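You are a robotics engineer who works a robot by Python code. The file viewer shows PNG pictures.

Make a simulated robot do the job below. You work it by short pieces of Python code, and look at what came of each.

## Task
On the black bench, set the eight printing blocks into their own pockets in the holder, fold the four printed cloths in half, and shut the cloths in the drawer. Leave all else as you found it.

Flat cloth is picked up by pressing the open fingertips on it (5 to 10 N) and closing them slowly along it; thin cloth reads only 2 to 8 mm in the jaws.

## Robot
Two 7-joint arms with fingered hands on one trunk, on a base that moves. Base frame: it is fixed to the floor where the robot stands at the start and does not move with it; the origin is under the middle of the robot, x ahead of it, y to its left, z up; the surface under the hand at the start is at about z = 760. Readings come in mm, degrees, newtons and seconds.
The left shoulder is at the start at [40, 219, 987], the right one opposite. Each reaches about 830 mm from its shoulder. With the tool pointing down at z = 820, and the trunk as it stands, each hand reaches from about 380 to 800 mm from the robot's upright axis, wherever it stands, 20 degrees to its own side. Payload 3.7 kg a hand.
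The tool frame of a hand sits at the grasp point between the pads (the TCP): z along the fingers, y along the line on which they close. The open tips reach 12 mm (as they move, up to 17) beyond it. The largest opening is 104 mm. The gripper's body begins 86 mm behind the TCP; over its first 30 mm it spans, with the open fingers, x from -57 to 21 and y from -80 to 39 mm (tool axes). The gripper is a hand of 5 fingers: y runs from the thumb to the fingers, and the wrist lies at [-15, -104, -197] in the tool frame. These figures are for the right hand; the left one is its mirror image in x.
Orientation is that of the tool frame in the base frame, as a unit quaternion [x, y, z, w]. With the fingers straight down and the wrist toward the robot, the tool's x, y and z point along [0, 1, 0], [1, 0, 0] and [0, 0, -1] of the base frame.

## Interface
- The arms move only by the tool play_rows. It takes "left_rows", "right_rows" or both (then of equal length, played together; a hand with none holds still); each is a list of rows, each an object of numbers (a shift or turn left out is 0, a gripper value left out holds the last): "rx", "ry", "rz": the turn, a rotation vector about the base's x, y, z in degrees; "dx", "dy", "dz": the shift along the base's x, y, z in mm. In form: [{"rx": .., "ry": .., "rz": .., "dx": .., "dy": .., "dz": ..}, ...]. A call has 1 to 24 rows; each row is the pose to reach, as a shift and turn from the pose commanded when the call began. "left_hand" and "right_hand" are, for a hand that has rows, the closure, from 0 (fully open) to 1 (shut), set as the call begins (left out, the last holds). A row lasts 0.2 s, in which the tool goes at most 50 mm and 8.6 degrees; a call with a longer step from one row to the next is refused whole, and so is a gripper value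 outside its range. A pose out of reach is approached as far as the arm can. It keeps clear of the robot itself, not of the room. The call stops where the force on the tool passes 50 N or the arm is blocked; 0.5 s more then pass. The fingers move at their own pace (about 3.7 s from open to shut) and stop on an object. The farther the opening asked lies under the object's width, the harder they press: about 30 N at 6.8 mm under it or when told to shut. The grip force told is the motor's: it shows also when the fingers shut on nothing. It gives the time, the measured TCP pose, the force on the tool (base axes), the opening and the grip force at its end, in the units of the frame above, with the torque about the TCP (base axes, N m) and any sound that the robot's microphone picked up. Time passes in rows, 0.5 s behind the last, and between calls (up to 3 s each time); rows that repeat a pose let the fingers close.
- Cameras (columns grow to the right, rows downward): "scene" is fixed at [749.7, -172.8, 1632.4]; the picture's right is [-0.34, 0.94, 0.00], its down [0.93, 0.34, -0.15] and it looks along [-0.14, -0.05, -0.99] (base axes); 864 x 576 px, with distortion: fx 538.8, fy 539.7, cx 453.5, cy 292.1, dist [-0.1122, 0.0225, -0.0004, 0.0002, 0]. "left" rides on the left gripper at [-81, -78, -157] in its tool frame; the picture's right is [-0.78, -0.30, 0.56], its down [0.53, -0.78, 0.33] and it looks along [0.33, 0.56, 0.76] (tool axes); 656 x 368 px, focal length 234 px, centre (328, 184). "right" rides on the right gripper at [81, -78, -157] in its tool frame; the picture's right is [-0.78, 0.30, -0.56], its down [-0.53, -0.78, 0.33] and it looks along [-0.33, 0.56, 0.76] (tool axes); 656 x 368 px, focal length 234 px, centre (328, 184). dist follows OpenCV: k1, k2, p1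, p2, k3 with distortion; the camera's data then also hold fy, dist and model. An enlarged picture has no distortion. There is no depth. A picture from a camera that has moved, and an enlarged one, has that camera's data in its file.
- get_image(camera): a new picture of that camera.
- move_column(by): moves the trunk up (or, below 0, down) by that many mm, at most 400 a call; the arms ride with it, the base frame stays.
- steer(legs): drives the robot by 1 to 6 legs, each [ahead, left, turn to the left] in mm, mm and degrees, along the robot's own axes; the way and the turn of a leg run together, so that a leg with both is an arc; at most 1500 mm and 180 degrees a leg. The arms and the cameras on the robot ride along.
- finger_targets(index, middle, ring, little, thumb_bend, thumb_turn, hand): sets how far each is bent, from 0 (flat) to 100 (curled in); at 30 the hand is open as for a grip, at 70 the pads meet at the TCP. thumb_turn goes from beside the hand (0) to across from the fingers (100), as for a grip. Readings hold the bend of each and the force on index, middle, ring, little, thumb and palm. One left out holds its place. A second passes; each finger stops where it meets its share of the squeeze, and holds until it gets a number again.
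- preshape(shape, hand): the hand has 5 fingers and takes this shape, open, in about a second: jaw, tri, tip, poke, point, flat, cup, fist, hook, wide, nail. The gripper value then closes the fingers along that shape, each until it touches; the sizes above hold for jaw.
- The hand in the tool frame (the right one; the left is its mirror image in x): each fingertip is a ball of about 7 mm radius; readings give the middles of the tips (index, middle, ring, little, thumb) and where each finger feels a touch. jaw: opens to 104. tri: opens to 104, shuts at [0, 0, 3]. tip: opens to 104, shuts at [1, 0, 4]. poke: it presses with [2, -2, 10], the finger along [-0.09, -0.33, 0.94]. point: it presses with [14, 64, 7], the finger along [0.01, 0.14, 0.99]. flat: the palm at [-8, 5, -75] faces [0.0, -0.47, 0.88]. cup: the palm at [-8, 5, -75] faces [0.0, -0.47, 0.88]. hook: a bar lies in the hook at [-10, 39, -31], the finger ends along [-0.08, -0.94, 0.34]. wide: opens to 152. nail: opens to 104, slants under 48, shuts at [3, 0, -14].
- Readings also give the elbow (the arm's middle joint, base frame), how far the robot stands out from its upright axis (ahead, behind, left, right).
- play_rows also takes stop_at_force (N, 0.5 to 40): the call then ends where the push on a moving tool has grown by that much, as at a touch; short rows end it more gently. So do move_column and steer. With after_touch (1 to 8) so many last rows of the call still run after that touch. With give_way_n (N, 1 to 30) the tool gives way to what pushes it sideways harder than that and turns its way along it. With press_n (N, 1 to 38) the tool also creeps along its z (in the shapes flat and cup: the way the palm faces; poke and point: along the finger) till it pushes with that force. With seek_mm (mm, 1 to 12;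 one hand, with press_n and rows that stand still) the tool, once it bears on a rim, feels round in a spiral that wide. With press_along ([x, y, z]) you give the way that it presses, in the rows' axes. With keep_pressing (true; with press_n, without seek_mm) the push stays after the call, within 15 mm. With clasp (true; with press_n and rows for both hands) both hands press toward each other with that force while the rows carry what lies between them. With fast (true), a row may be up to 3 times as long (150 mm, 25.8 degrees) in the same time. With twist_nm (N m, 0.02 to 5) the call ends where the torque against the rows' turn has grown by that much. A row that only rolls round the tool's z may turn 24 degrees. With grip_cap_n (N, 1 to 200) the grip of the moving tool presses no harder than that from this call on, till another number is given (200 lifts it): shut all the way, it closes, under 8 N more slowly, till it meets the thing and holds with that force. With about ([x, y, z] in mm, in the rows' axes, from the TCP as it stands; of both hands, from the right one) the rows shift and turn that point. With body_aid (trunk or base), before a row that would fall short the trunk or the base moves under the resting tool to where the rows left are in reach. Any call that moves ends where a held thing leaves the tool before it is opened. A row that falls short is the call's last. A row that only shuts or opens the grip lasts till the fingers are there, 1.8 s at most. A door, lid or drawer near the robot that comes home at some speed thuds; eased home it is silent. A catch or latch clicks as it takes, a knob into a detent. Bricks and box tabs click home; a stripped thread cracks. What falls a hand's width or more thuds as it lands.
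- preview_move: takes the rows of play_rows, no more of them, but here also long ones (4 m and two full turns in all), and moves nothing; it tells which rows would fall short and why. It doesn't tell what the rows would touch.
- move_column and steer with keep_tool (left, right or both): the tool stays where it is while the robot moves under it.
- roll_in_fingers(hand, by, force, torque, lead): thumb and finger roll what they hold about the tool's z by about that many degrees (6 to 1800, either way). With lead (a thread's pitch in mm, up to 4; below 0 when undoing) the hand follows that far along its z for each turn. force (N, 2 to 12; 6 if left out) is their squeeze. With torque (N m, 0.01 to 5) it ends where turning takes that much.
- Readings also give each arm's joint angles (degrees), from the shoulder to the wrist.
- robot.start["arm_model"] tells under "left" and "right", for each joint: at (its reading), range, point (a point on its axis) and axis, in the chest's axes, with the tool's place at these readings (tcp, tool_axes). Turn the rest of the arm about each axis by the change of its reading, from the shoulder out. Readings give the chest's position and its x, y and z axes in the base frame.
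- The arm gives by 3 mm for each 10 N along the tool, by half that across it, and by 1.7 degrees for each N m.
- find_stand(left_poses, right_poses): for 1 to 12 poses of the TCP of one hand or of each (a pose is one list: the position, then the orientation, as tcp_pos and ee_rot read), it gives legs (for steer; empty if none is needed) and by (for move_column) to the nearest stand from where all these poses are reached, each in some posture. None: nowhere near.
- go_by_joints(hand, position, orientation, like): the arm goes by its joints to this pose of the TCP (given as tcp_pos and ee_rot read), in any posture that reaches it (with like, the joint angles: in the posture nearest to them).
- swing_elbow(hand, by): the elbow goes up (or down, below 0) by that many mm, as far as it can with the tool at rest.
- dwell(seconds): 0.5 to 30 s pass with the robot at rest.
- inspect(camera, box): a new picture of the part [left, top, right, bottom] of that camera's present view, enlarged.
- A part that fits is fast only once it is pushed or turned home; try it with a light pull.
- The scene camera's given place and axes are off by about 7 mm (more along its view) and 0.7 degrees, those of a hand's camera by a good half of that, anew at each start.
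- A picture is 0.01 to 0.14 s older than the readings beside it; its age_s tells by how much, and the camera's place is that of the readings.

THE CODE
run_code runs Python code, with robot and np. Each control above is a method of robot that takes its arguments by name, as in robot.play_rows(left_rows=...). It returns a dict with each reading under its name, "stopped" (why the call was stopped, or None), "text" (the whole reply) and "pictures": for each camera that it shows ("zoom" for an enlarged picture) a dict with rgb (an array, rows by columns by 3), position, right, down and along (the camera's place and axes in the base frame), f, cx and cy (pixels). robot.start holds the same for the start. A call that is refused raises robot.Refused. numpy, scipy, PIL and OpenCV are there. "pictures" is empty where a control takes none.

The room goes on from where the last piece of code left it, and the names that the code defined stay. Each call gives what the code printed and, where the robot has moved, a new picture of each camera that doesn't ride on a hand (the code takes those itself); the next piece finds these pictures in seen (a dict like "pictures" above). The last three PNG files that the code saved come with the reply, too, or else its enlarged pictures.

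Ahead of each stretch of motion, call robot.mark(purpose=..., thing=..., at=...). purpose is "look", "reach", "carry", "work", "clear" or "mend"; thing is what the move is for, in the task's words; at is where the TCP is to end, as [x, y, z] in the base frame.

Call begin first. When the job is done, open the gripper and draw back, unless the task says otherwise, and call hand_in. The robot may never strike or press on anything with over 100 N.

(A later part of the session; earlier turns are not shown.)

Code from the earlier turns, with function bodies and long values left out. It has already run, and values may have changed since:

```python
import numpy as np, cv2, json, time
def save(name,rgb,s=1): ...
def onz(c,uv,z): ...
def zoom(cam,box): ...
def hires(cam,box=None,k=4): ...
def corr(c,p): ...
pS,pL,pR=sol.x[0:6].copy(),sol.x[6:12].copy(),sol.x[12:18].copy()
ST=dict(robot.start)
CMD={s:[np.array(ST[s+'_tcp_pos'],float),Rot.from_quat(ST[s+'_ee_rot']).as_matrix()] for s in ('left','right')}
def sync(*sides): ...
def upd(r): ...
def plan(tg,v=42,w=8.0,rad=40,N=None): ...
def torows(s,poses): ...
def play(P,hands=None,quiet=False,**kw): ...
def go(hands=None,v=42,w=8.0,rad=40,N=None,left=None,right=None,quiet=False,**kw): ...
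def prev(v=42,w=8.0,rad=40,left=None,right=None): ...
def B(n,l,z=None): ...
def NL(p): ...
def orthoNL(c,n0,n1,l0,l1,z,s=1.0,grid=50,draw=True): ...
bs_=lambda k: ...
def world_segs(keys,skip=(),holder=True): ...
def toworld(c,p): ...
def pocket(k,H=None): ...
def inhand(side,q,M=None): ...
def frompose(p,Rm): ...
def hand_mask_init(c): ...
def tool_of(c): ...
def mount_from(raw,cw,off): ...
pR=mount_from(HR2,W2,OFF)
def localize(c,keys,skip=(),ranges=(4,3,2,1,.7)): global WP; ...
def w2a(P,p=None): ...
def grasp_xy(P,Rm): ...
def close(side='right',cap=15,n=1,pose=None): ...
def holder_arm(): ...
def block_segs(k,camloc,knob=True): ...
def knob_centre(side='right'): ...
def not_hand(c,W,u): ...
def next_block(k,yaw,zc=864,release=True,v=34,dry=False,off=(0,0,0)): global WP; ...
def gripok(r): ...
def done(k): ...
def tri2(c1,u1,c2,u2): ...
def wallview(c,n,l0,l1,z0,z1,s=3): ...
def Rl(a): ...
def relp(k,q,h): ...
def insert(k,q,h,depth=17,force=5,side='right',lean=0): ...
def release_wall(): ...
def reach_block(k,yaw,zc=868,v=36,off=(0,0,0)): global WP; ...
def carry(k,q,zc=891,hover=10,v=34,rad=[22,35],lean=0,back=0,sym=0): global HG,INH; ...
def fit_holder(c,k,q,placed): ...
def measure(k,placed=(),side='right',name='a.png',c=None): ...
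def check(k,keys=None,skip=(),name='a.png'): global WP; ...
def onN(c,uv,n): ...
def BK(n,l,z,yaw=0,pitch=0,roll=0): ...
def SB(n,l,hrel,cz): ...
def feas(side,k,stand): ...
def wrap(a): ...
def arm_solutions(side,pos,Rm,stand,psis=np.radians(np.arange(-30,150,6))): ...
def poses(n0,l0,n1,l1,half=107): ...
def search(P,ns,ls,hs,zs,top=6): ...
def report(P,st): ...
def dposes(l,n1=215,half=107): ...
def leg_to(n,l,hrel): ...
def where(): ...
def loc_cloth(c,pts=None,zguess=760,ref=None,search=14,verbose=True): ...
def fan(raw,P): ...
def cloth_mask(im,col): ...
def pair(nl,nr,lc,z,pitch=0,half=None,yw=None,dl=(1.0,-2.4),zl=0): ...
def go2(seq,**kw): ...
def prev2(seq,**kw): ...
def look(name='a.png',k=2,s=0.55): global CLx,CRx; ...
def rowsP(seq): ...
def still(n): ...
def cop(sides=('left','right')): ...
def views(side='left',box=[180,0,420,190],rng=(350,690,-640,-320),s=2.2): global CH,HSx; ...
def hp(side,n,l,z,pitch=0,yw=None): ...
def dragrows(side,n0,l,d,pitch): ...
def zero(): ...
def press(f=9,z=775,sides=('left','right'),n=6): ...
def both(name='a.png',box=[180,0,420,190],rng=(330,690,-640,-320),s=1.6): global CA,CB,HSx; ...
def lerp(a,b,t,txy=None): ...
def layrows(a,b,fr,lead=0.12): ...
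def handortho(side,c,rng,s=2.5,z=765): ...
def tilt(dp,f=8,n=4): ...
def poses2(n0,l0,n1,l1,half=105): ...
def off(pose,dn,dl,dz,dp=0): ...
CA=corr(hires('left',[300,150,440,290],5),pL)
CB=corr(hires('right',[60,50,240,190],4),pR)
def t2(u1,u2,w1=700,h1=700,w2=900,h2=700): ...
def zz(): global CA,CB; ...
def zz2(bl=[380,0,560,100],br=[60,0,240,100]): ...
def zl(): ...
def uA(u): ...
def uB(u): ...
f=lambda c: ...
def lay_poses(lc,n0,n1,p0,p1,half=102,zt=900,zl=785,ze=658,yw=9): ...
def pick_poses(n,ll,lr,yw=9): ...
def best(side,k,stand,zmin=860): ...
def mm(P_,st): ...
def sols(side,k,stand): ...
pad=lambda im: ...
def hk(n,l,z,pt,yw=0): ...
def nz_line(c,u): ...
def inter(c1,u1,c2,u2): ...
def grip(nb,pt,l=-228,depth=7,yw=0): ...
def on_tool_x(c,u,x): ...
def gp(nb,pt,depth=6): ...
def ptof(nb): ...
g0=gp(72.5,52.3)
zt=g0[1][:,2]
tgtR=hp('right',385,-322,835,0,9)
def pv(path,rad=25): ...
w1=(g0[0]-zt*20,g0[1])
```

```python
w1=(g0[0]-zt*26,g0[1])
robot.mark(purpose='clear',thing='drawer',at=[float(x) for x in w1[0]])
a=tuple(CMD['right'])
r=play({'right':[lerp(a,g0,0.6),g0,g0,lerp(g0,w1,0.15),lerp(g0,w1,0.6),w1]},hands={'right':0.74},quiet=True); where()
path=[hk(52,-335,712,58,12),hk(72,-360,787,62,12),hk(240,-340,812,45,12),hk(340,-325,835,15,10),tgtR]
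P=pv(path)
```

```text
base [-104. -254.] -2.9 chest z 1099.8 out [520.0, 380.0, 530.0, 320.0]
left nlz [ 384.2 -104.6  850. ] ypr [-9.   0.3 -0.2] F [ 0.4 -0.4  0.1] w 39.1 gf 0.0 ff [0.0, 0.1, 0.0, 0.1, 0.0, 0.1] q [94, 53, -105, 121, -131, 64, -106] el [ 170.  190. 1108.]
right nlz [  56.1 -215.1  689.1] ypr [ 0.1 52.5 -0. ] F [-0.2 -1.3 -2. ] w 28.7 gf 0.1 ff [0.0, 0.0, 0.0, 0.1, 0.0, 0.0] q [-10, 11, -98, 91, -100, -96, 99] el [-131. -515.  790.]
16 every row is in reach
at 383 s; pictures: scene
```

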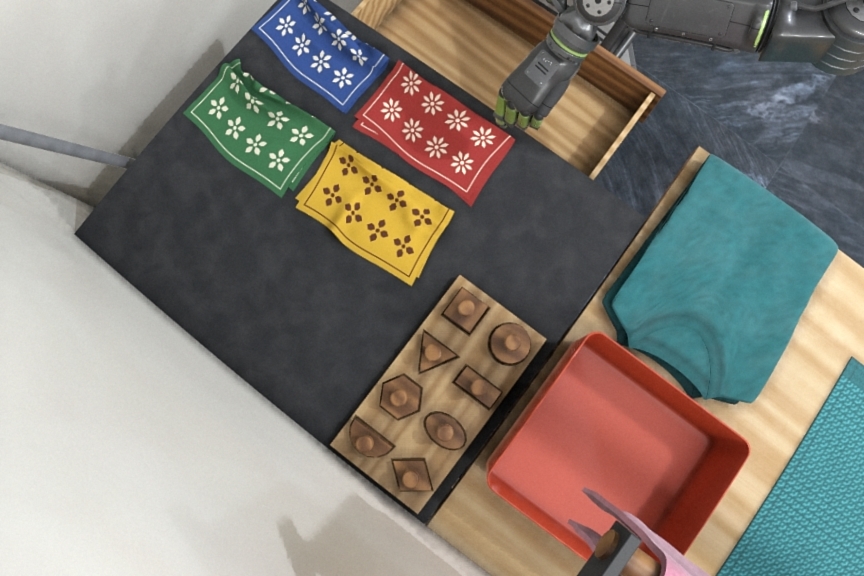

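```python
robot.mark(purpose='reach',thing='red printed cloth',at=[float(x) for x in B(392,-322,775)])
r=play(P,quiet=True); where()
upd(robot.preshape(shape='tip',hand='right')); sync()
look('a.png')
c=corr(hires('scene',[300,0,720,260],3),pS); save('b.png',(orthoNL(c,100,560,-560,100,762,1.6,50)/255.)**0.7*255)
```

```text
base [-104. -254.] -2.9 chest z 1098.9 out [550.0, 380.0, 530.0, 410.0]
left nlz [ 385.  -105.   849.5] ypr [-9.   0.3 -0.2] F [ 0.1 -0.5  0.2] w 39.1 gf 0.1 ff [0.0, 0.0, 0.1, 0.1, 0.0, 0.0] q [94, 53, -105, 121, -131, 64, -106] el [ 170.  190. 1108.]
right nlz [ 384.8 -323.1  834.7] ypr [ 8.7 -0.1 -0.1] F [-0.   0.4 -0.1] w 28.5 gf 0.2 ff [0.0, 0.0, 0.0, 0.0, 0.1, 0.1] q [55, 24, -61, 110, 31, -91, 54] el [ 167. -606.  936.]
at 388 s; pictures: scene, a.png, b.png
```

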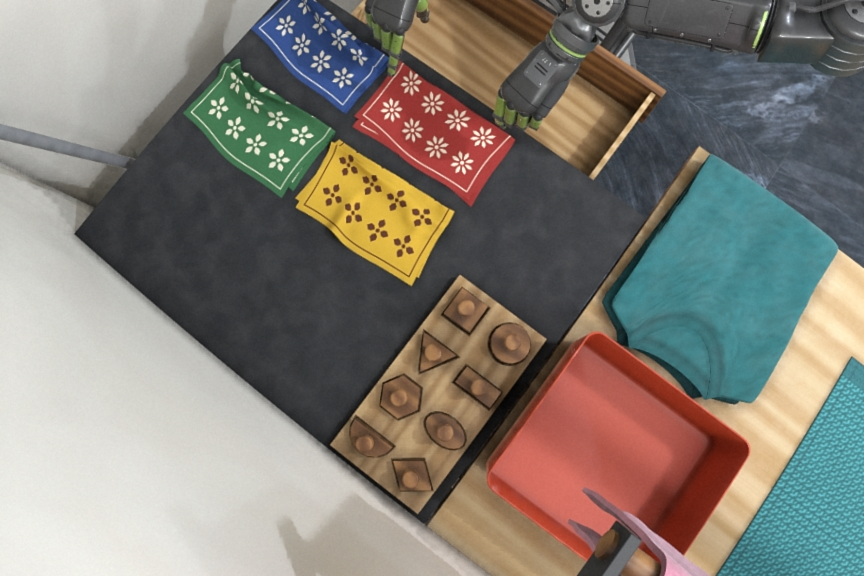

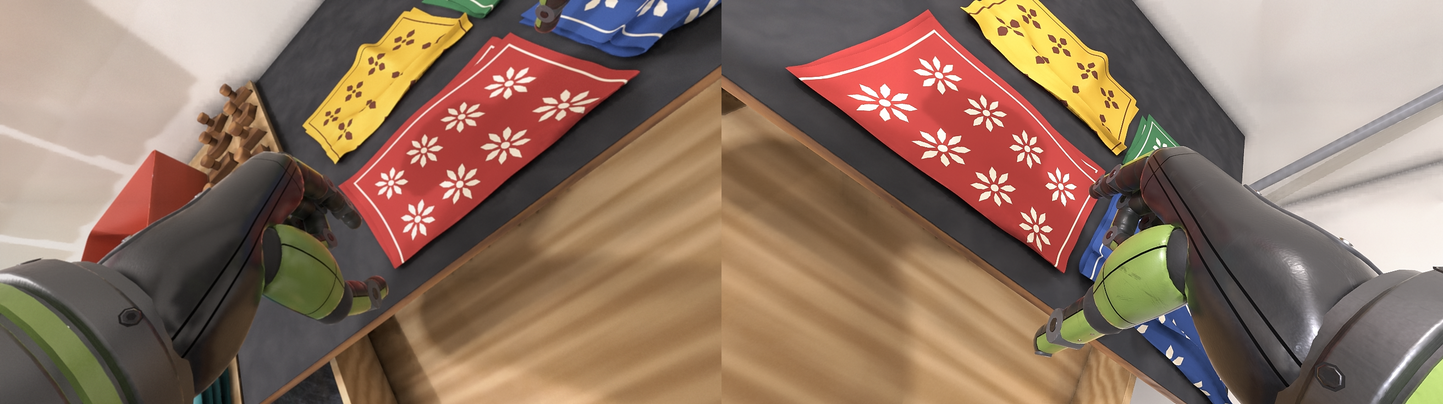

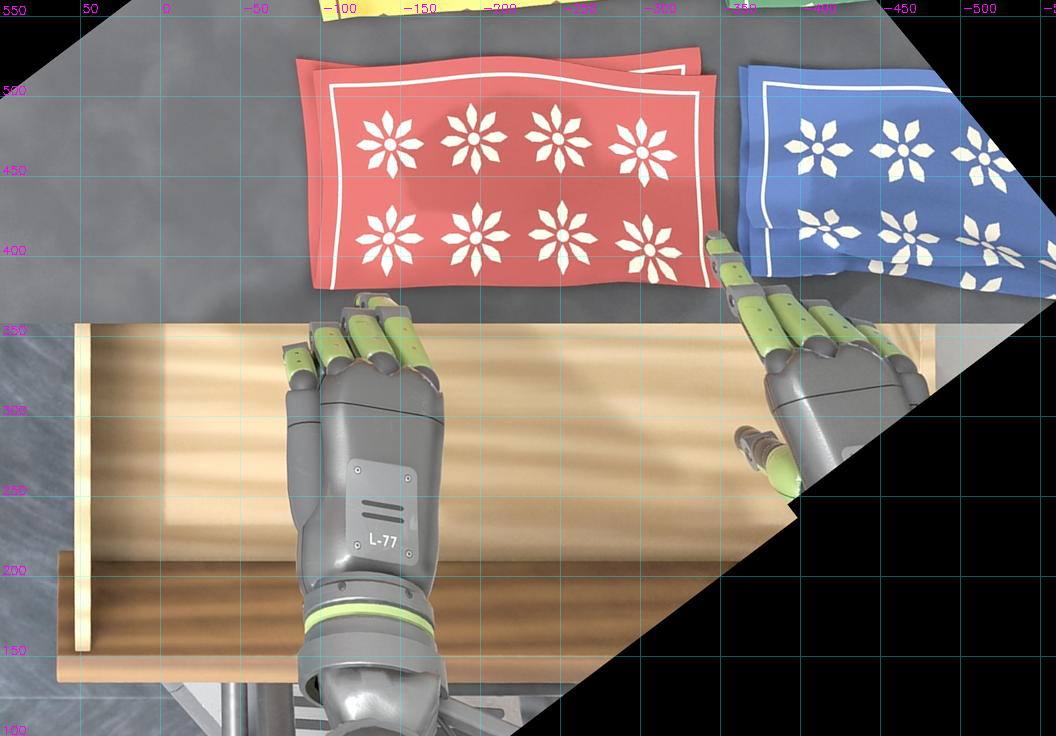

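```python
LA=corr(hires('left',[330,180,420,260],6),pL); LB_=corr(hires('left',[500,30,600,110],6),pL)
RA=corr(hires('right',[45,30,145,110],6),pR); RB=corr(hires('right',[260,185,350,265],6),pR)
def tile(cs,w=800,g=0.7):
    ims=[(c['rgb']/255.)**g*255 for c in cs]; H=max(i.shape[0] for i in ims); W=max(i.shape[1] for i in ims)
    ims=[np.pad(i,((0,H-i.shape[0]),(0,W-i.shape[1]),(0,0))) for i in ims]; print('tile',W,H)
    return np.vstack([np.hstack(ims[:2]),np.hstack(ims[2:])]) if len(ims)==4 else np.hstack(ims)
save('b.png',tile([LA,RA,LB_,RB]))
```

```text
tile 663 480
at 388 s; pictures: b.png
```

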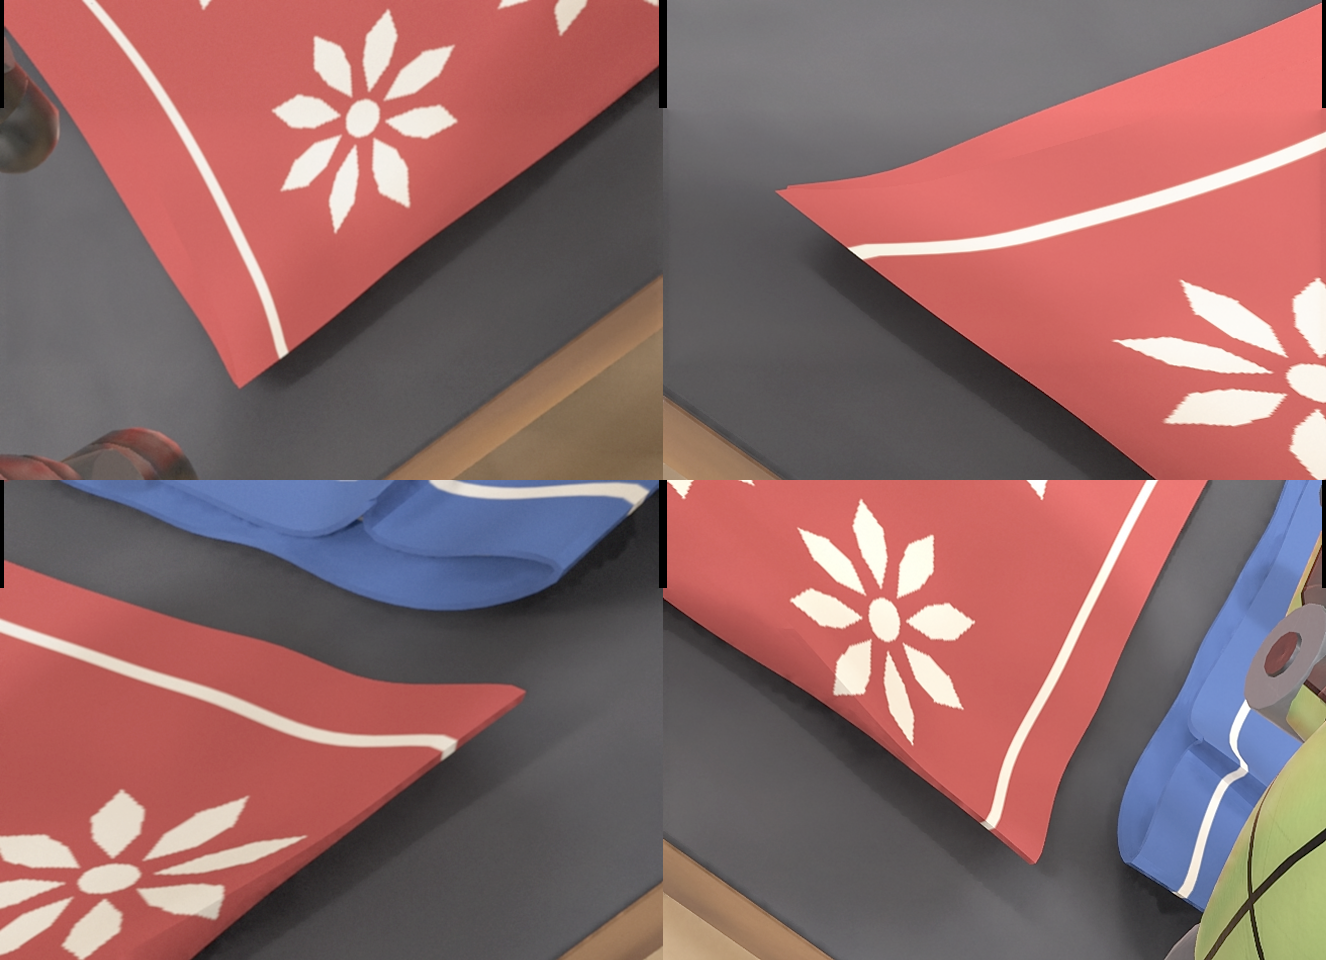

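```python
def T(c1,u1,o1,c2,u2,o2):
    X,e=tri2(c1,np.array(u1)-o1,c2,np.array(u2)-o2); return np.r_[NL(X),X[2]].round(1),round(e,1)
print('L corner',T(LA,(240,388),(0,0),RA,(777,191),(663,0)))
print('L line end',T(LA,(283,355),(0,0),RA,(855,254),(663,0)))
print('L flower',T(LA,(363,118),(0,0),RA,(1311,383),(663,0)))
print('L flower near tip',T(LA,(335,233),(0,0),RA,(1163,423),(663,0)))
print('L flower tip2',T(LA,(281,191),(0,0),RA,(1114,341),(663,0)))
print('R corner',T(LB_,(524,690),(0,480),RB,(1037,863),(663,480)))
print('R line end',T(LB_,(452,748),(0,480),RB,(991,826),(663,480)))
print('R flower',T(LB_,(108,879),(0,480),RB,(884,620),(663,480)))
print('R flower tip',T(LB_,(306,836),(0,480),RB,(913,745),(663,480)))
print('R flower tip2',T(LB_,(247,797),(0,480),RB,(962,709),(663,480)))
print('blue corner',T(LB_,(557,575),(0,480),RB,(1126,860),(663,480)))
print('bench edge L',NL(onz(LA,[(520,383)],760)[0]),NL(onz(RA,[(720-663,436)],760)[0]),NL(onz(RB,[(760-663,902-480)],760)[0]))
```

```text
L corner (array([390.4, -90.4, 762. ]), np.float64(0.3))
L line end (array([ 390.1, -100.9,  762. ]), np.float64(0.1))
L flower (array([ 418.5, -138.7,  758.6]), np.float64(0.2))
L flower near tip (array([ 416. , -114.9,  725. ]), np.float64(5.1))
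L flower tip2 (array([ 411.6, -118.4,  757.2]), np.float64(12.3))
R corner (array([ 395.4, -349.9,  760.8]), np.float64(1.0))
R line end (array([ 395.4, -338.9,  760.8]), np.float64(1.4))
R flower (array([ 415.6, -303.5,  756.8]), np.float64(1.0))
R flower tip (array([ 398.2, -319. ,  761.7]), np.float64(1.0))
R flower tip2 (array([ 412.7, -325.3,  754.3]), np.float64(1.0))
blue corner (array([ 404.1, -363. ,  765.3]), np.float64(1.1))
bench edge L [ 361.73525811 -132.78443507] [ 362.43310074 -113.36254914] [ 363.52685098 -311.98496581]
at 388 s; pictures: none, as the robot has not moved
```

```python
print(NL(onz(LA,[(283,355),(330,317),(380,278)],767)).round(1).tolist(),NL(onz(RB,[(991-663,826-480),(930-663,778-480),(880-663,738-480)],767)).round(1).tolist())
print(NL(onz(LA,[(363,118)],763)).round(1).tolist(),NL(onz(RB,[(884-663,620-480)],763)).round(1).tolist())
def idx_pose(side,nI,l,zI,h,pt,yw=7):
    """TCP pose that puts the index tip centre (tool y=h, z=3.6) at nI, zI; l is the TCP's"""
    Rm=hp(side,0,0,0,pt,yw)[1]; o=Rm@np.array([0,h,3.6]); return (B(nI-NL(o)[0],l,zI-o[2]),Rm)
NC={'left':386.5,'right':390.5}; LP={'left':-111,'right':-326}
tg={s:idx_pose(s,NC[s]+23,LP[s],779,17.5,3.5) for s in NC}
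print({s:np.r_[NL(tg[s][0]),tg[s][0][2]].round(1) for s in tg})
```

```text
[[388.1, -102.4], [388.3, -113.5], [388.3, -125.0]] [[393.6, -336.8], [393.7, -323.1], [394.0, -312.2]]
[[416.4, -139.2]] [[413.2, -302.3]]
{'left': array([ 391.9, -111. ,  781.5]), 'right': array([ 395.9, -326. ,  781.5])}
at 388 s; pictures: none, as the robot has not moved
```

```python
NC={'left':388,'right':393.5}
tg={s:idx_pose(s,NC[s]+23,LP[s],779,18,3.0) for s in NC}
r=go(left=[tg['left']],right=[tg['right']],hands={'left':0.79,'right':0.79},N=12,quiet=True,grip_cap_n=12); where(); zero()
print(ST['left_fingertips'],ST['right_fingertips'],ST['clock'])
def pin(name='b.png',g=0.7):
    global CA,CB,CA2,CB2
    CA=corr(zoom('left',[300,190,410,280]),pL); CB=corr(zoom('right',[246,190,356,280]),pR)
    CA2=corr(zoom('right',[0,0,150,85]),pR); CB2=corr(zoom('left',[506,0,656,85]),pL)
    f=lambda c: cv2.resize((c['rgb']/255.)**g*255,(780,438))
    save(name,np.vstack([np.hstack([f(CA),f(CB)]),np.hstack([f(CA2),f(CB2)])]))
pin()
```

```text
base [-104. -254.] -2.9 chest z 1098.9 out [540.0, 380.0, 520.0, 410.0]
left nlz [ 393.1 -111.   781.7] ypr [-6.9  2.5  0.5] F [ 0.1 -0.3  0.2] w 18.2 gf 0.1 ff [0.1, 0.1, 0.1, 0.0, 0.0, 0.1] q [84, 50, -108, 117, -146, 62, -97] el [ 183.  175. 1070.]
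right nlz [ 398.7 -326.   782.4] ypr [ 7.4  3.  -0.6] F [-0.1  0.3 -0.3] w 23.8 gf 0.0 ff [0.0, 0.0, 0.0, 0.1, 0.0, 0.0] q [49, 25, -64, 106, 22, -82, 56] el [ 149. -607.  913.]
[[0.1, 17.1, 3.9], [9.6, -4.3, -46.7], [24.5, -7.8, -54.9], [36.8, -7.6, -61.9], [0.6, -19.5, 3.1]] [[0.3, 16.7, 3.8], [-8.4, -4.1, -46.0], [-25.4, -6.7, -55.1], [-36.6, -8.0, -61.3], [-0.3, -19.6, 3.4]] 391.1
at 391 s; pictures: scene, b.png
```

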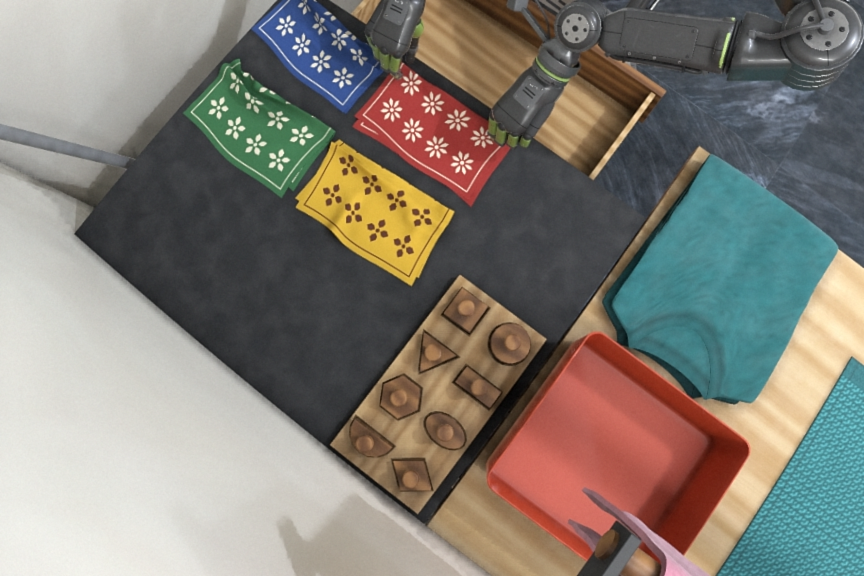

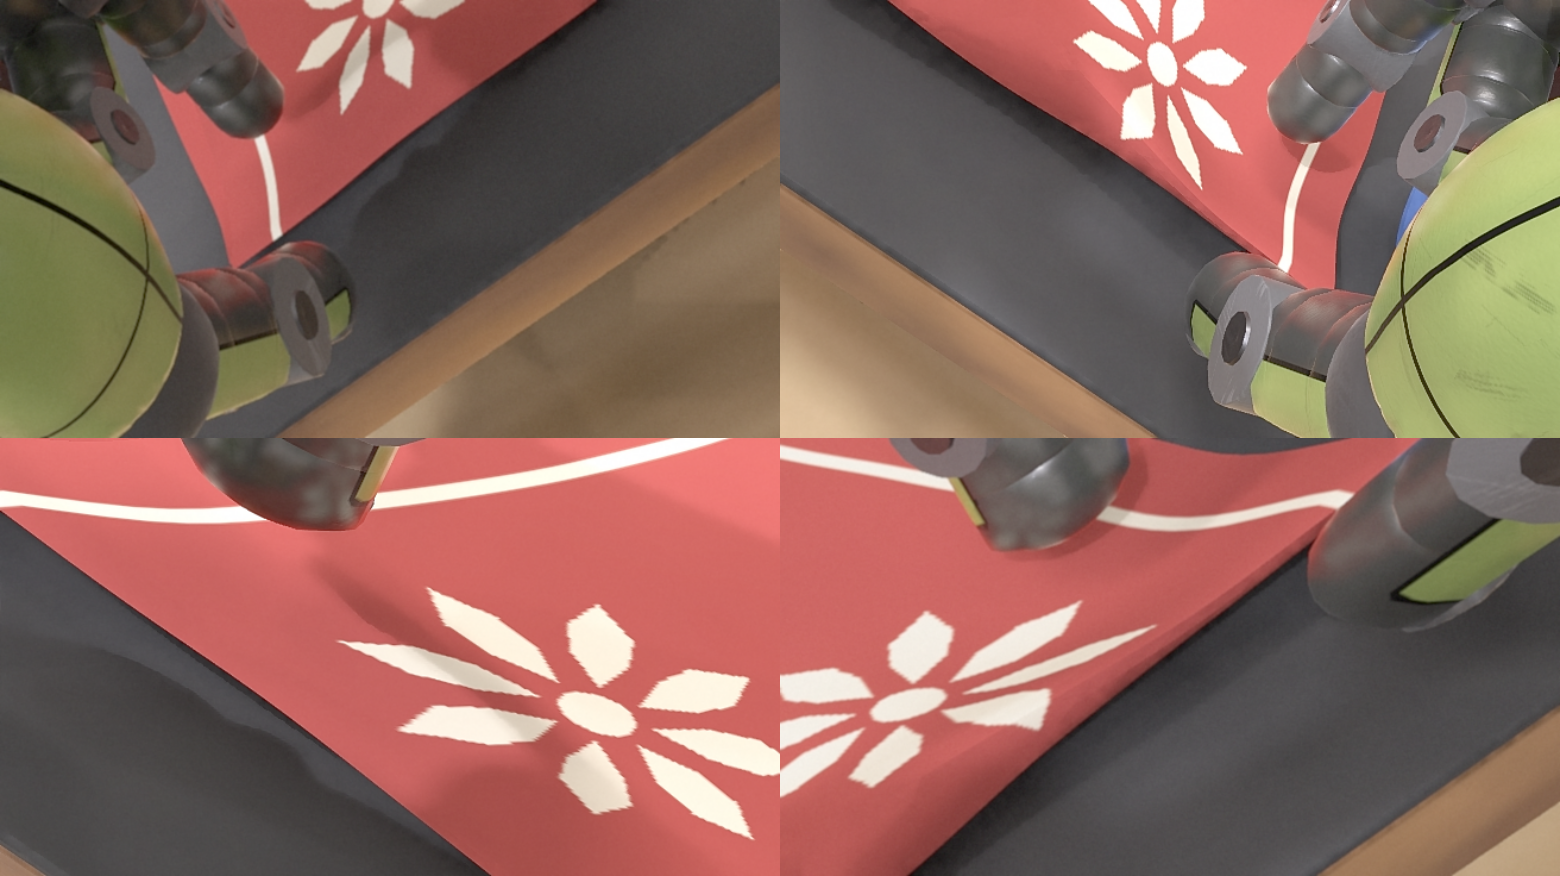

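```python
cp=press(3,z=775,n=4)
print(ST['left_fingertips'],ST['right_fingertips'],ST['clock'])
def pin(name='b.png',g=0.7):
    global CA,CB,CA2,CB2
    CA=corr(zoom('left',[300,190,410,280]),pL); CB=corr(zoom('right',[246,190,356,280]),pR)
    CA2=corr(zoom('right',[0,0,110,62]),pR); CB2=corr(zoom('left',[546,0,656,62]),pL)
    f=lambda c: cv2.resize((c['rgb']/255.)**g*255,(780,438))
    save(name,np.vstack([np.hstack([f(CA),f(CB)]),np.hstack([f(CA2),f(CB2)])]))
pin()
```

```text
base [-104. -254.] -2.9 chest z 1099.1 out [540.0, 380.0, 520.0, 410.0]
left nlz [ 393.7 -111.8  774.7] ypr [-7.1  2.4  0.4] F [-0.6 -0.4  5.4] w 22.4 gf 0.1 ff [0.0, 0.0, 0.0, 0.0, 4.7, 0.0] q [83, 49, -108, 116, -147, 61, -97] el [ 184.  173. 1066.]
right nlz [ 398.4 -325.9  775.8] ypr [ 7.4  3.1 -0.5] F [-0.9  0.2  4.6] w 21.7 gf 0.0 ff [0.1, 0.1, 0.0, 0.0, 4.7, 0.1] q [48, 25, -64, 105, 22, -81, 55] el [ 147. -607.  910.]
left F [-0.7  0.1  5.2] T [0.05 0.13 0.  ] centre of pressure n,l [-27.   1.]
right F [-0.8  0.2  4.9] T [0.05 0.09 0.01] centre of pressure n,l [-21.   4.]
[[-0.2, 17.9, 3.8], [9.6, -4.3, -46.7], [24.5, -7.8, -54.9], [36.8, -7.6, -61.9], [0.6, -19.5, 3.1]] [[0.3, 16.7, 3.8], [-8.4, -4.1, -46.0], [-25.4, -6.7, -55.1], [-36.6, -8.0, -61.3], [-0.3, -19.6, 3.4]] 392.6
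at 393 s; pictures: scene, b.png
```

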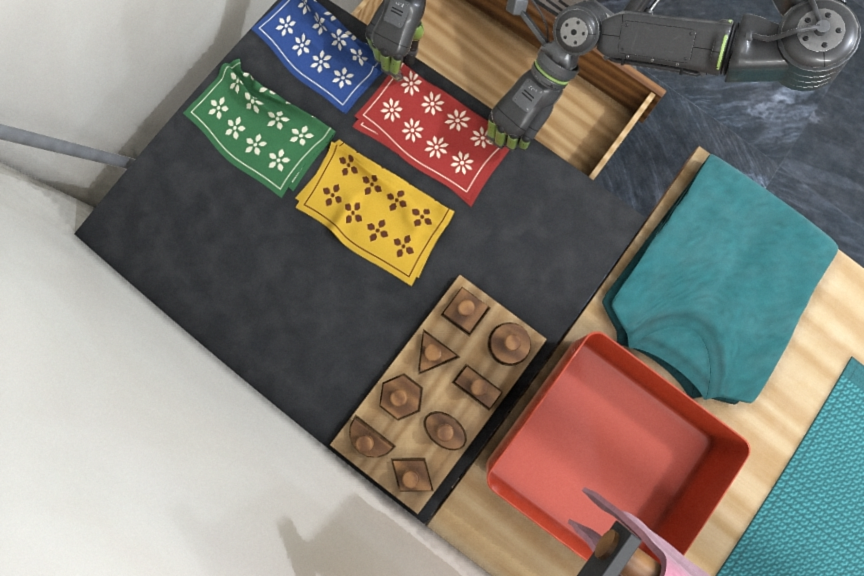

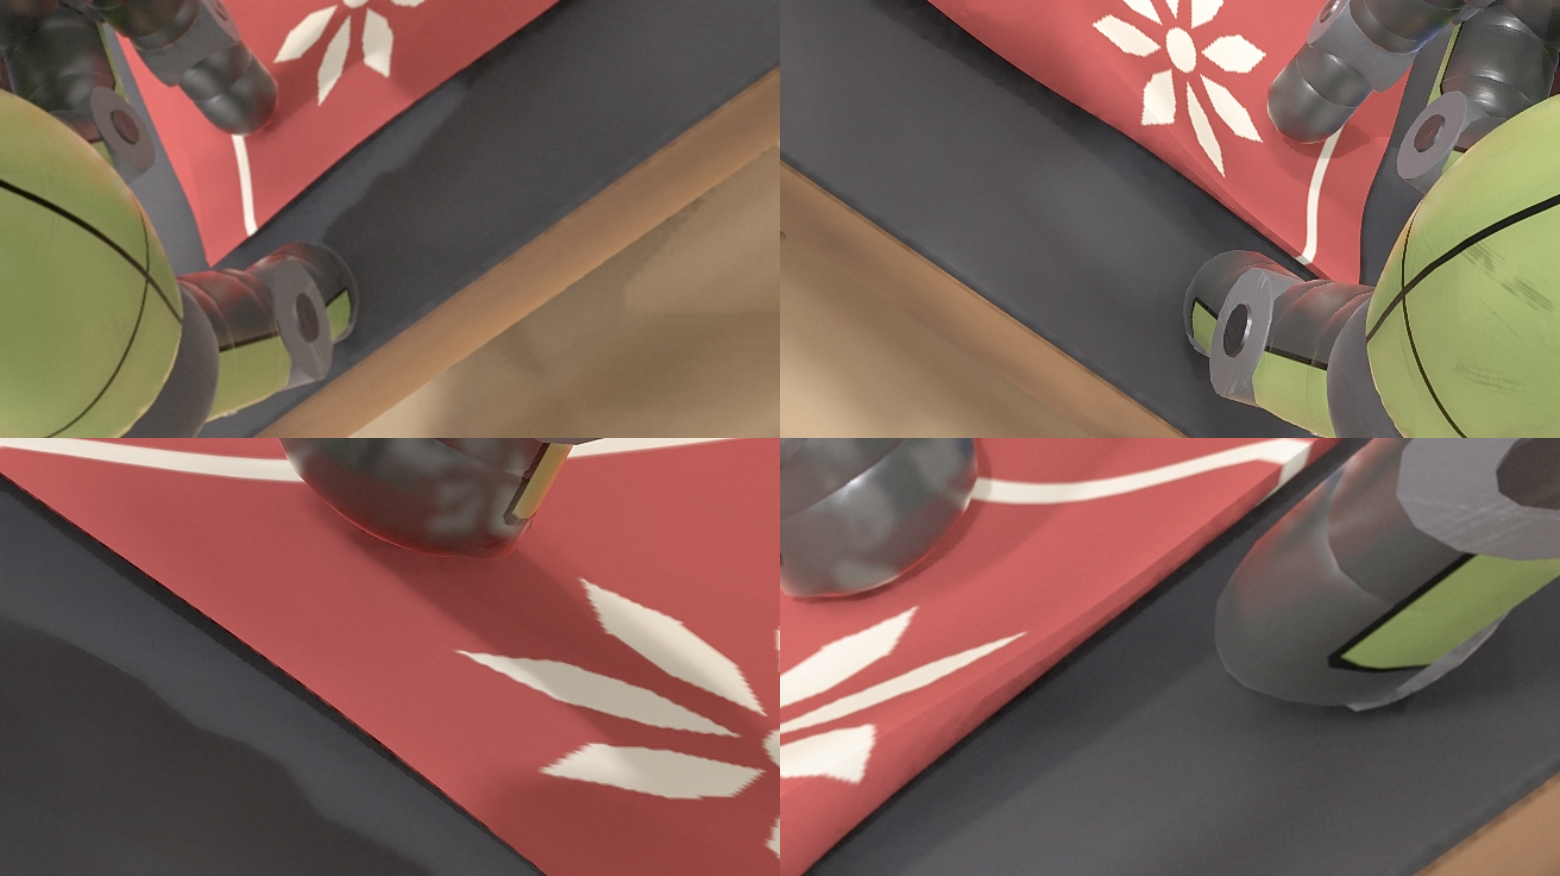

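```python
robot.mark(purpose='carry',thing='red printed cloth',at=[float(x) for x in B(205,-240,650)])
cp=tilt({'left':-1.6,'right':-2.2},f=3,n=3)
print(ST['left_fingertips'],ST['right_fingertips'],ST['clock'])
pin()
```

```text
base [-104. -254.] -2.9 chest z 1098.8 out [550.0, 380.0, 520.0, 400.0]
left nlz [ 393.8 -111.5  774.9] ypr [-7.1  1.2  0.4] F [ 0.7 -0.5  2.7] w 21.1 gf 0.1 ff [0.0, 0.0, 0.0, 0.1, 0.0, 0.0] q [83, 49, -108, 115, -144, 61, -98] el [ 185.  173. 1068.]
right nlz [ 398.6 -325.4  775.5] ypr [7.5 1.1 0. ] F [-0.3  0.2  2.5] w 22.0 gf 0.1 ff [0.0, 0.1, 0.1, 0.0, 0.0, 0.0] q [49, 24, -64, 104, 24, -82, 54] el [ 149. -605.  912.]
left F [ 0.5 -0.4  2.5] T [0.   0.01 0.  ] centre of pressure n,l [-3.  1.]
right F [-0.2  0.   2.8] T [ 0.04 -0.04  0.04] centre of pressure n,l [10. 18.]
[[-0.2, 17.9, 3.8], [9.6, -4.3, -46.7], [24.5, -7.8, -54.9], [36.8, -7.6, -61.9], [0.6, -19.5, 3.1]] [[0.3, 16.7, 3.8], [-8.4, -4.1, -46.0], [-25.4, -6.7, -55.1], [-36.6, -8.0, -61.3], [-0.3, -19.6, 3.4]] 393.7
at 394 s; pictures: scene, b.png
```

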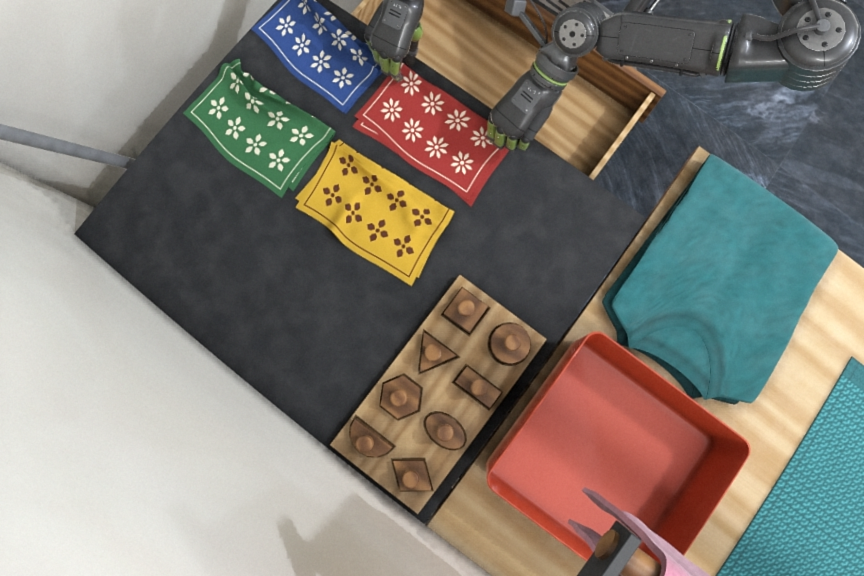

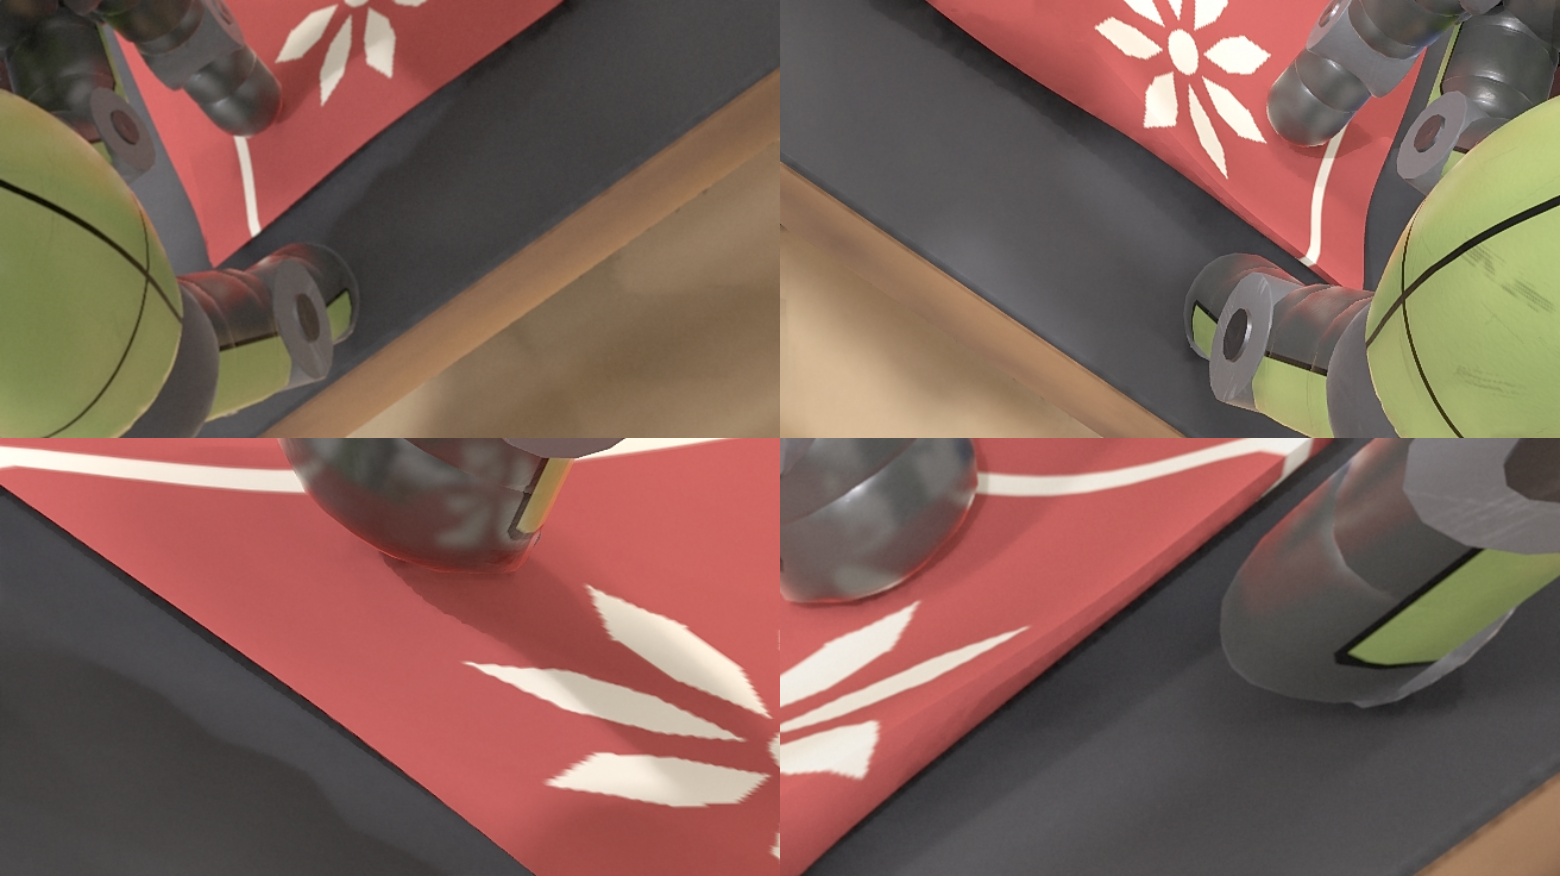

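```python
def flick(s,h0,hs,dps):
    p,Rm=CMD[s]; I=p+Rm@np.array([0,h0,3.6]); out=[]
    for h,dp in zip(hs,dps):
        R2_=Rl(dp)@Rm; out.append((I-R2_@np.array([0,h,3.6]),R2_))
    return out
HS=(14,11.5,9,7,6,5.5,5.5); DP=(0,-2,-6,-10,-12.5,-13,-13)
P={s:flick(s,17.3,HS,DP) for s in ('left','right')}
r=play(P,hands={'left':1.0,'right':1.0},press_n=3,grip_cap_n=10,quiet=True); where(); cop()
print(ST['left_fingertips'],ST['right_fingertips'],ST['clock'])
pin()
```

```text
base [-104. -254.] -2.9 chest z 1098.7 out [580.0, 380.0, 500.0, 380.0]
left nlz [ 406.1 -113.2  776.7] ypr [ -7.2 -11.5  -1.2] F [ 0.6 -0.8  3. ] w 0.0 gf 9.7 ff [0.0, 0.1, 0.0, 0.1, 0.0, 0.0] q [87, 44, -107, 103, -120, 59, -113] el [ 202.  154. 1082.]
right nlz [ 410.8 -324.1  776.6] ypr [  7.6 -12.1   1.5] F [-1.3  0.7  2. ] w 0.0 gf 9.9 ff [0.1, 0.0, 0.1, 0.0, 0.0, 0.0] q [54, 19, -60, 91, 38, -86, 47] el [ 175. -579.  929.]
left F [ 0.3 -0.6  2.8] T [0.05 0.   0.01] centre of pressure n,l [-6. 16.]
right F [-1.   0.7  2.3] T [-0.07  0.05 -0.01] centre of pressure n,l [-11. -35.]
[[-1.4, 4.6, 4.9], [9.4, -3.3, -51.0], [24.5, -6.6, -58.2], [35.8, -8.1, -64.6], [-0.4, -9.0, 4.4]] [[2.2, 3.4, 3.4], [-9.0, -4.1, -53.2], [-25.0, -7.2, -61.2], [-35.9, -6.9, -67.1], [-0.2, -9.7, 4.5]] 395.6
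at 396 s; pictures: scene, b.png
```

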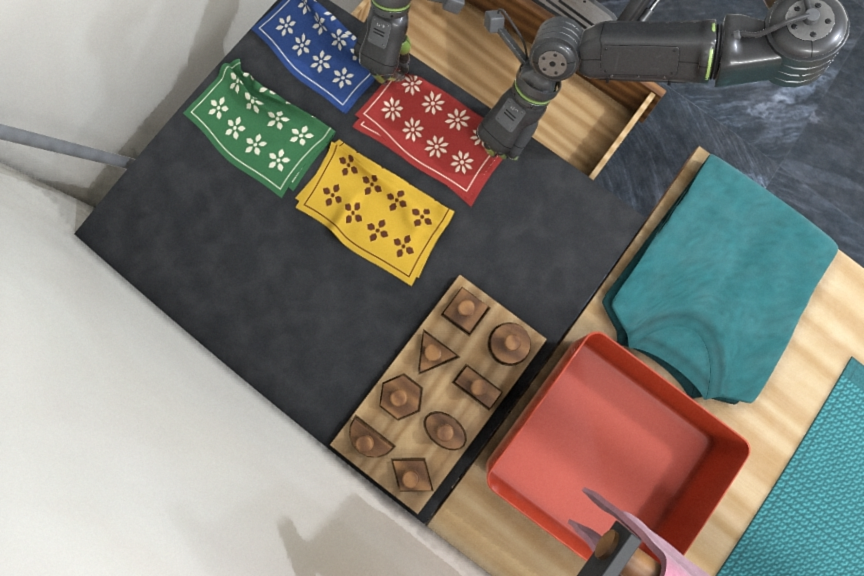

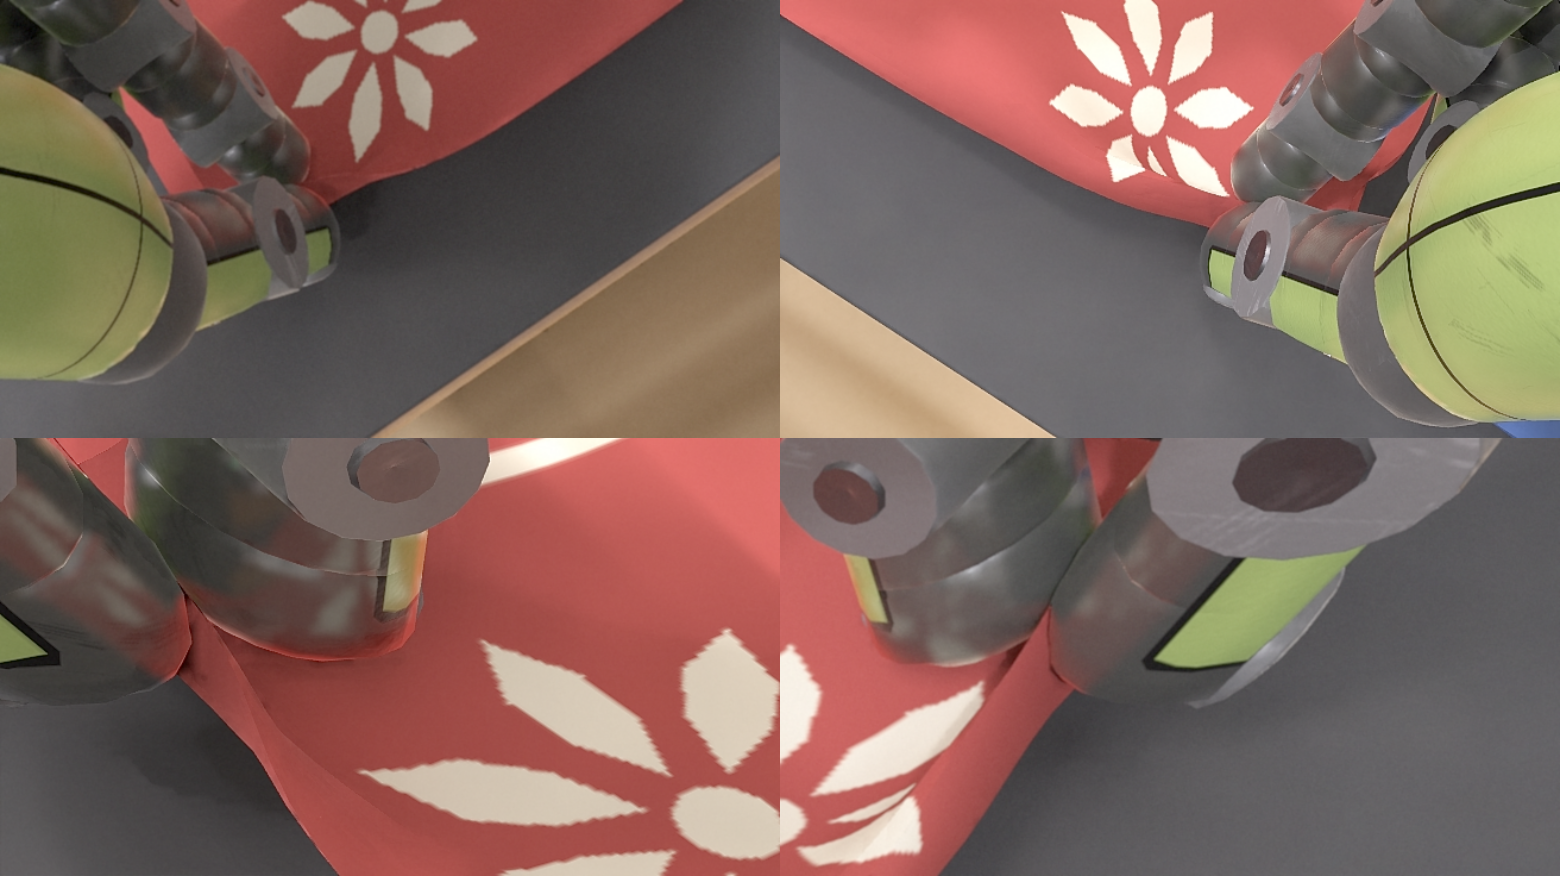

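```python
sync(); a={s:tuple(CMD[s]) for s in CMD}
P={s:[off(a[s],0,0,dz) for dz in (1.5,4,8,14,21)] for s in a}
r=play(P,hands={'left':1.0,'right':1.0},grip_cap_n=12,quiet=True); where()
print(ST['left_fingertips'],ST['right_fingertips'],ST['clock'])
pin()
```

```text
base [-104. -254.] -2.9 chest z 1098.9 out [580.0, 380.0, 500.0, 380.0]
left nlz [ 406.1 -112.2  796.3] ypr [ -7.2 -11.7  -1.2] F [ 0.1 -0.4  0. ] w 0.0 gf 12.5 ff [0.0, 0.1, 0.0, 0.0, 0.1, 0.0] q [89, 45, -106, 105, -118, 61, -114] el [ 201.  157. 1091.]
right nlz [ 411.  -323.7  796.7] ypr [  7.4 -11.9   1.5] F [-0.1  0.9  0.3] w 0.0 gf 11.9 ff [0.0, 0.0, 0.0, 0.0, 0.0, 0.1] q [56, 19, -59, 93, 39, -89, 47] el [ 180. -579.  937.]
[[-0.1, 6.3, 5.9], [8.4, -1.7, -59.3], [25.2, -3.8, -64.4], [36.9, -6.6, -70.9], [0.5, -8.0, 3.3]] [[1.4, 4.0, 4.4], [-8.6, -1.8, -58.7], [-25.7, -5.0, -66.7], [-37.3, -6.1, -71.4], [0.0, -9.0, 4.2]] 397.1
at 397 s; pictures: scene, b.png
```

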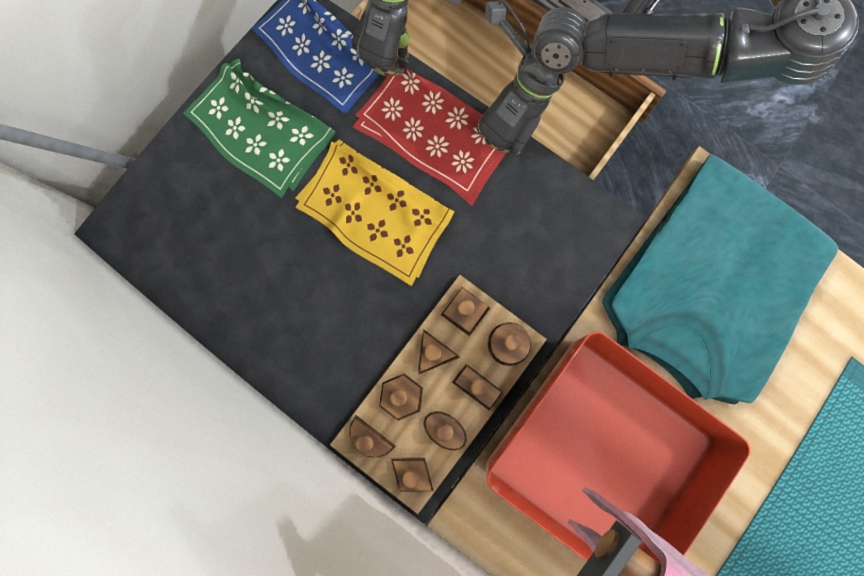

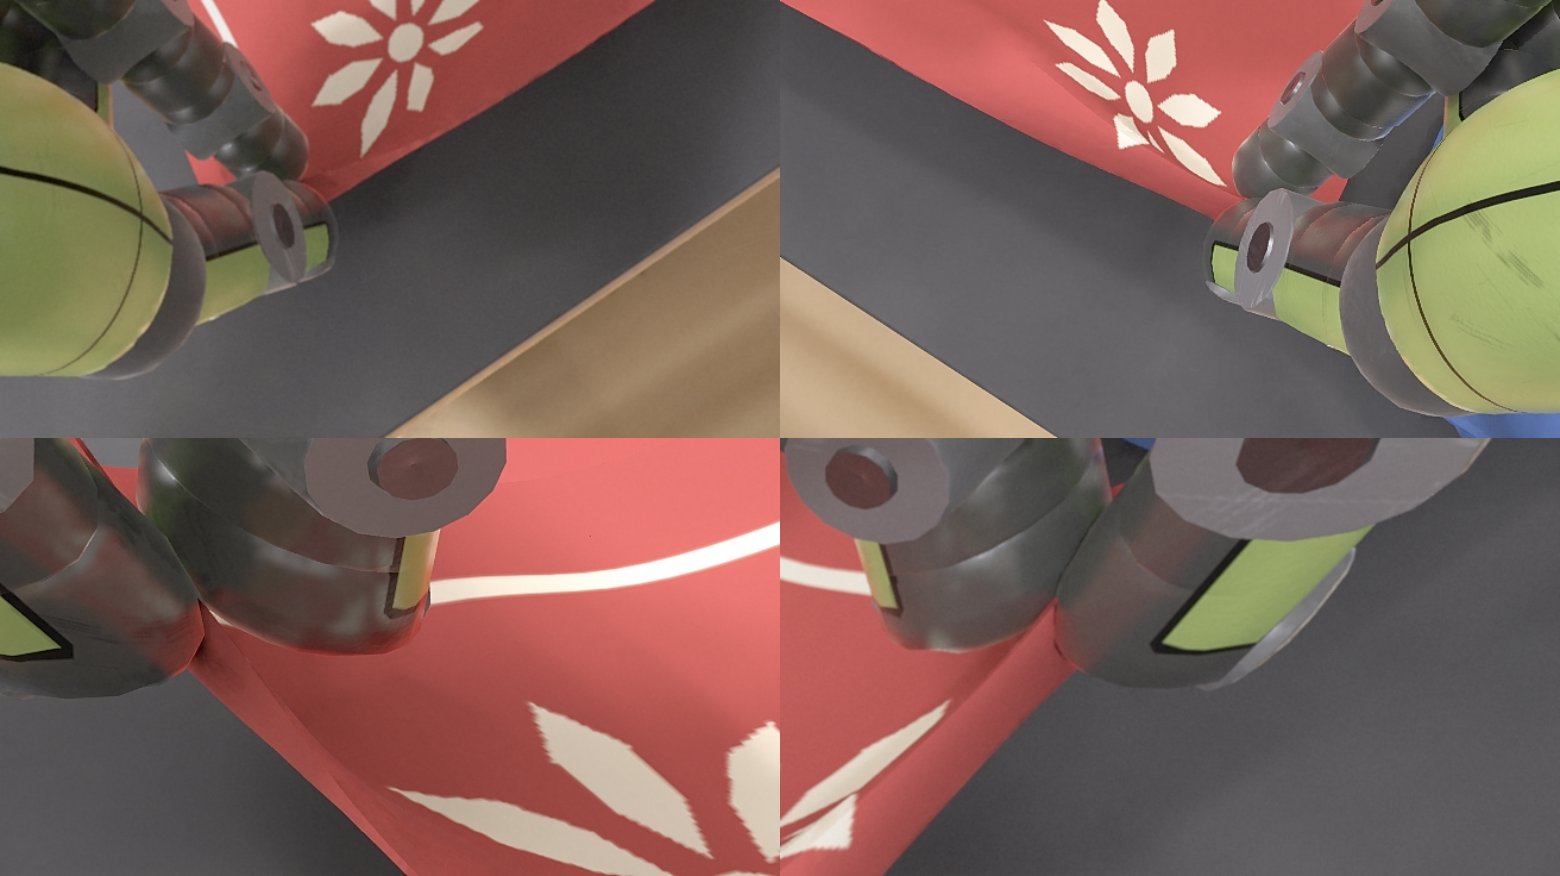

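```python
sync(); a={s:tuple(CMD[s]) for s in CMD}
def two(n,lc,z,pt,half=103.5,yw=9,dn=0): return {'left':hp('left',n-dn,lc+half,z,pt,yw),'right':hp('right',n+dn,lc-half,z,pt,yw)}
LC=-135
W=[two(412,-205,865,-12,dn=2),two(385,-165,897,-13),two(346,LC,880,-15),two(344,LC,803,-15)]
E=two(192,LC,651,-15)
r=prev(left=[w['left'] for w in W]+[E['left']],right=[w['right'] for w in W]+[E['right']],v=30,rad=30)
```

```text
17 rows: every row is in reach
left fingertips at the last pose, as now bent (base frame): [[178.0, -90.0, 645.0], [191.0, -83.0, 709.0], [198.0, -68.0, 714.0], [203.0, -57.0, 720.0], [166.0, -83.0, 650.0]]
right fingertips at the last pose, as now bent (base frame): [[116.0, -284.0, 646.0], [124.0, -298.0, 708.0], [120.0, -314.0, 715.0], [119.0, -326.0, 720.0], [103.0, -284.0, 650.0]]
at 397 s; pictures: scene
```

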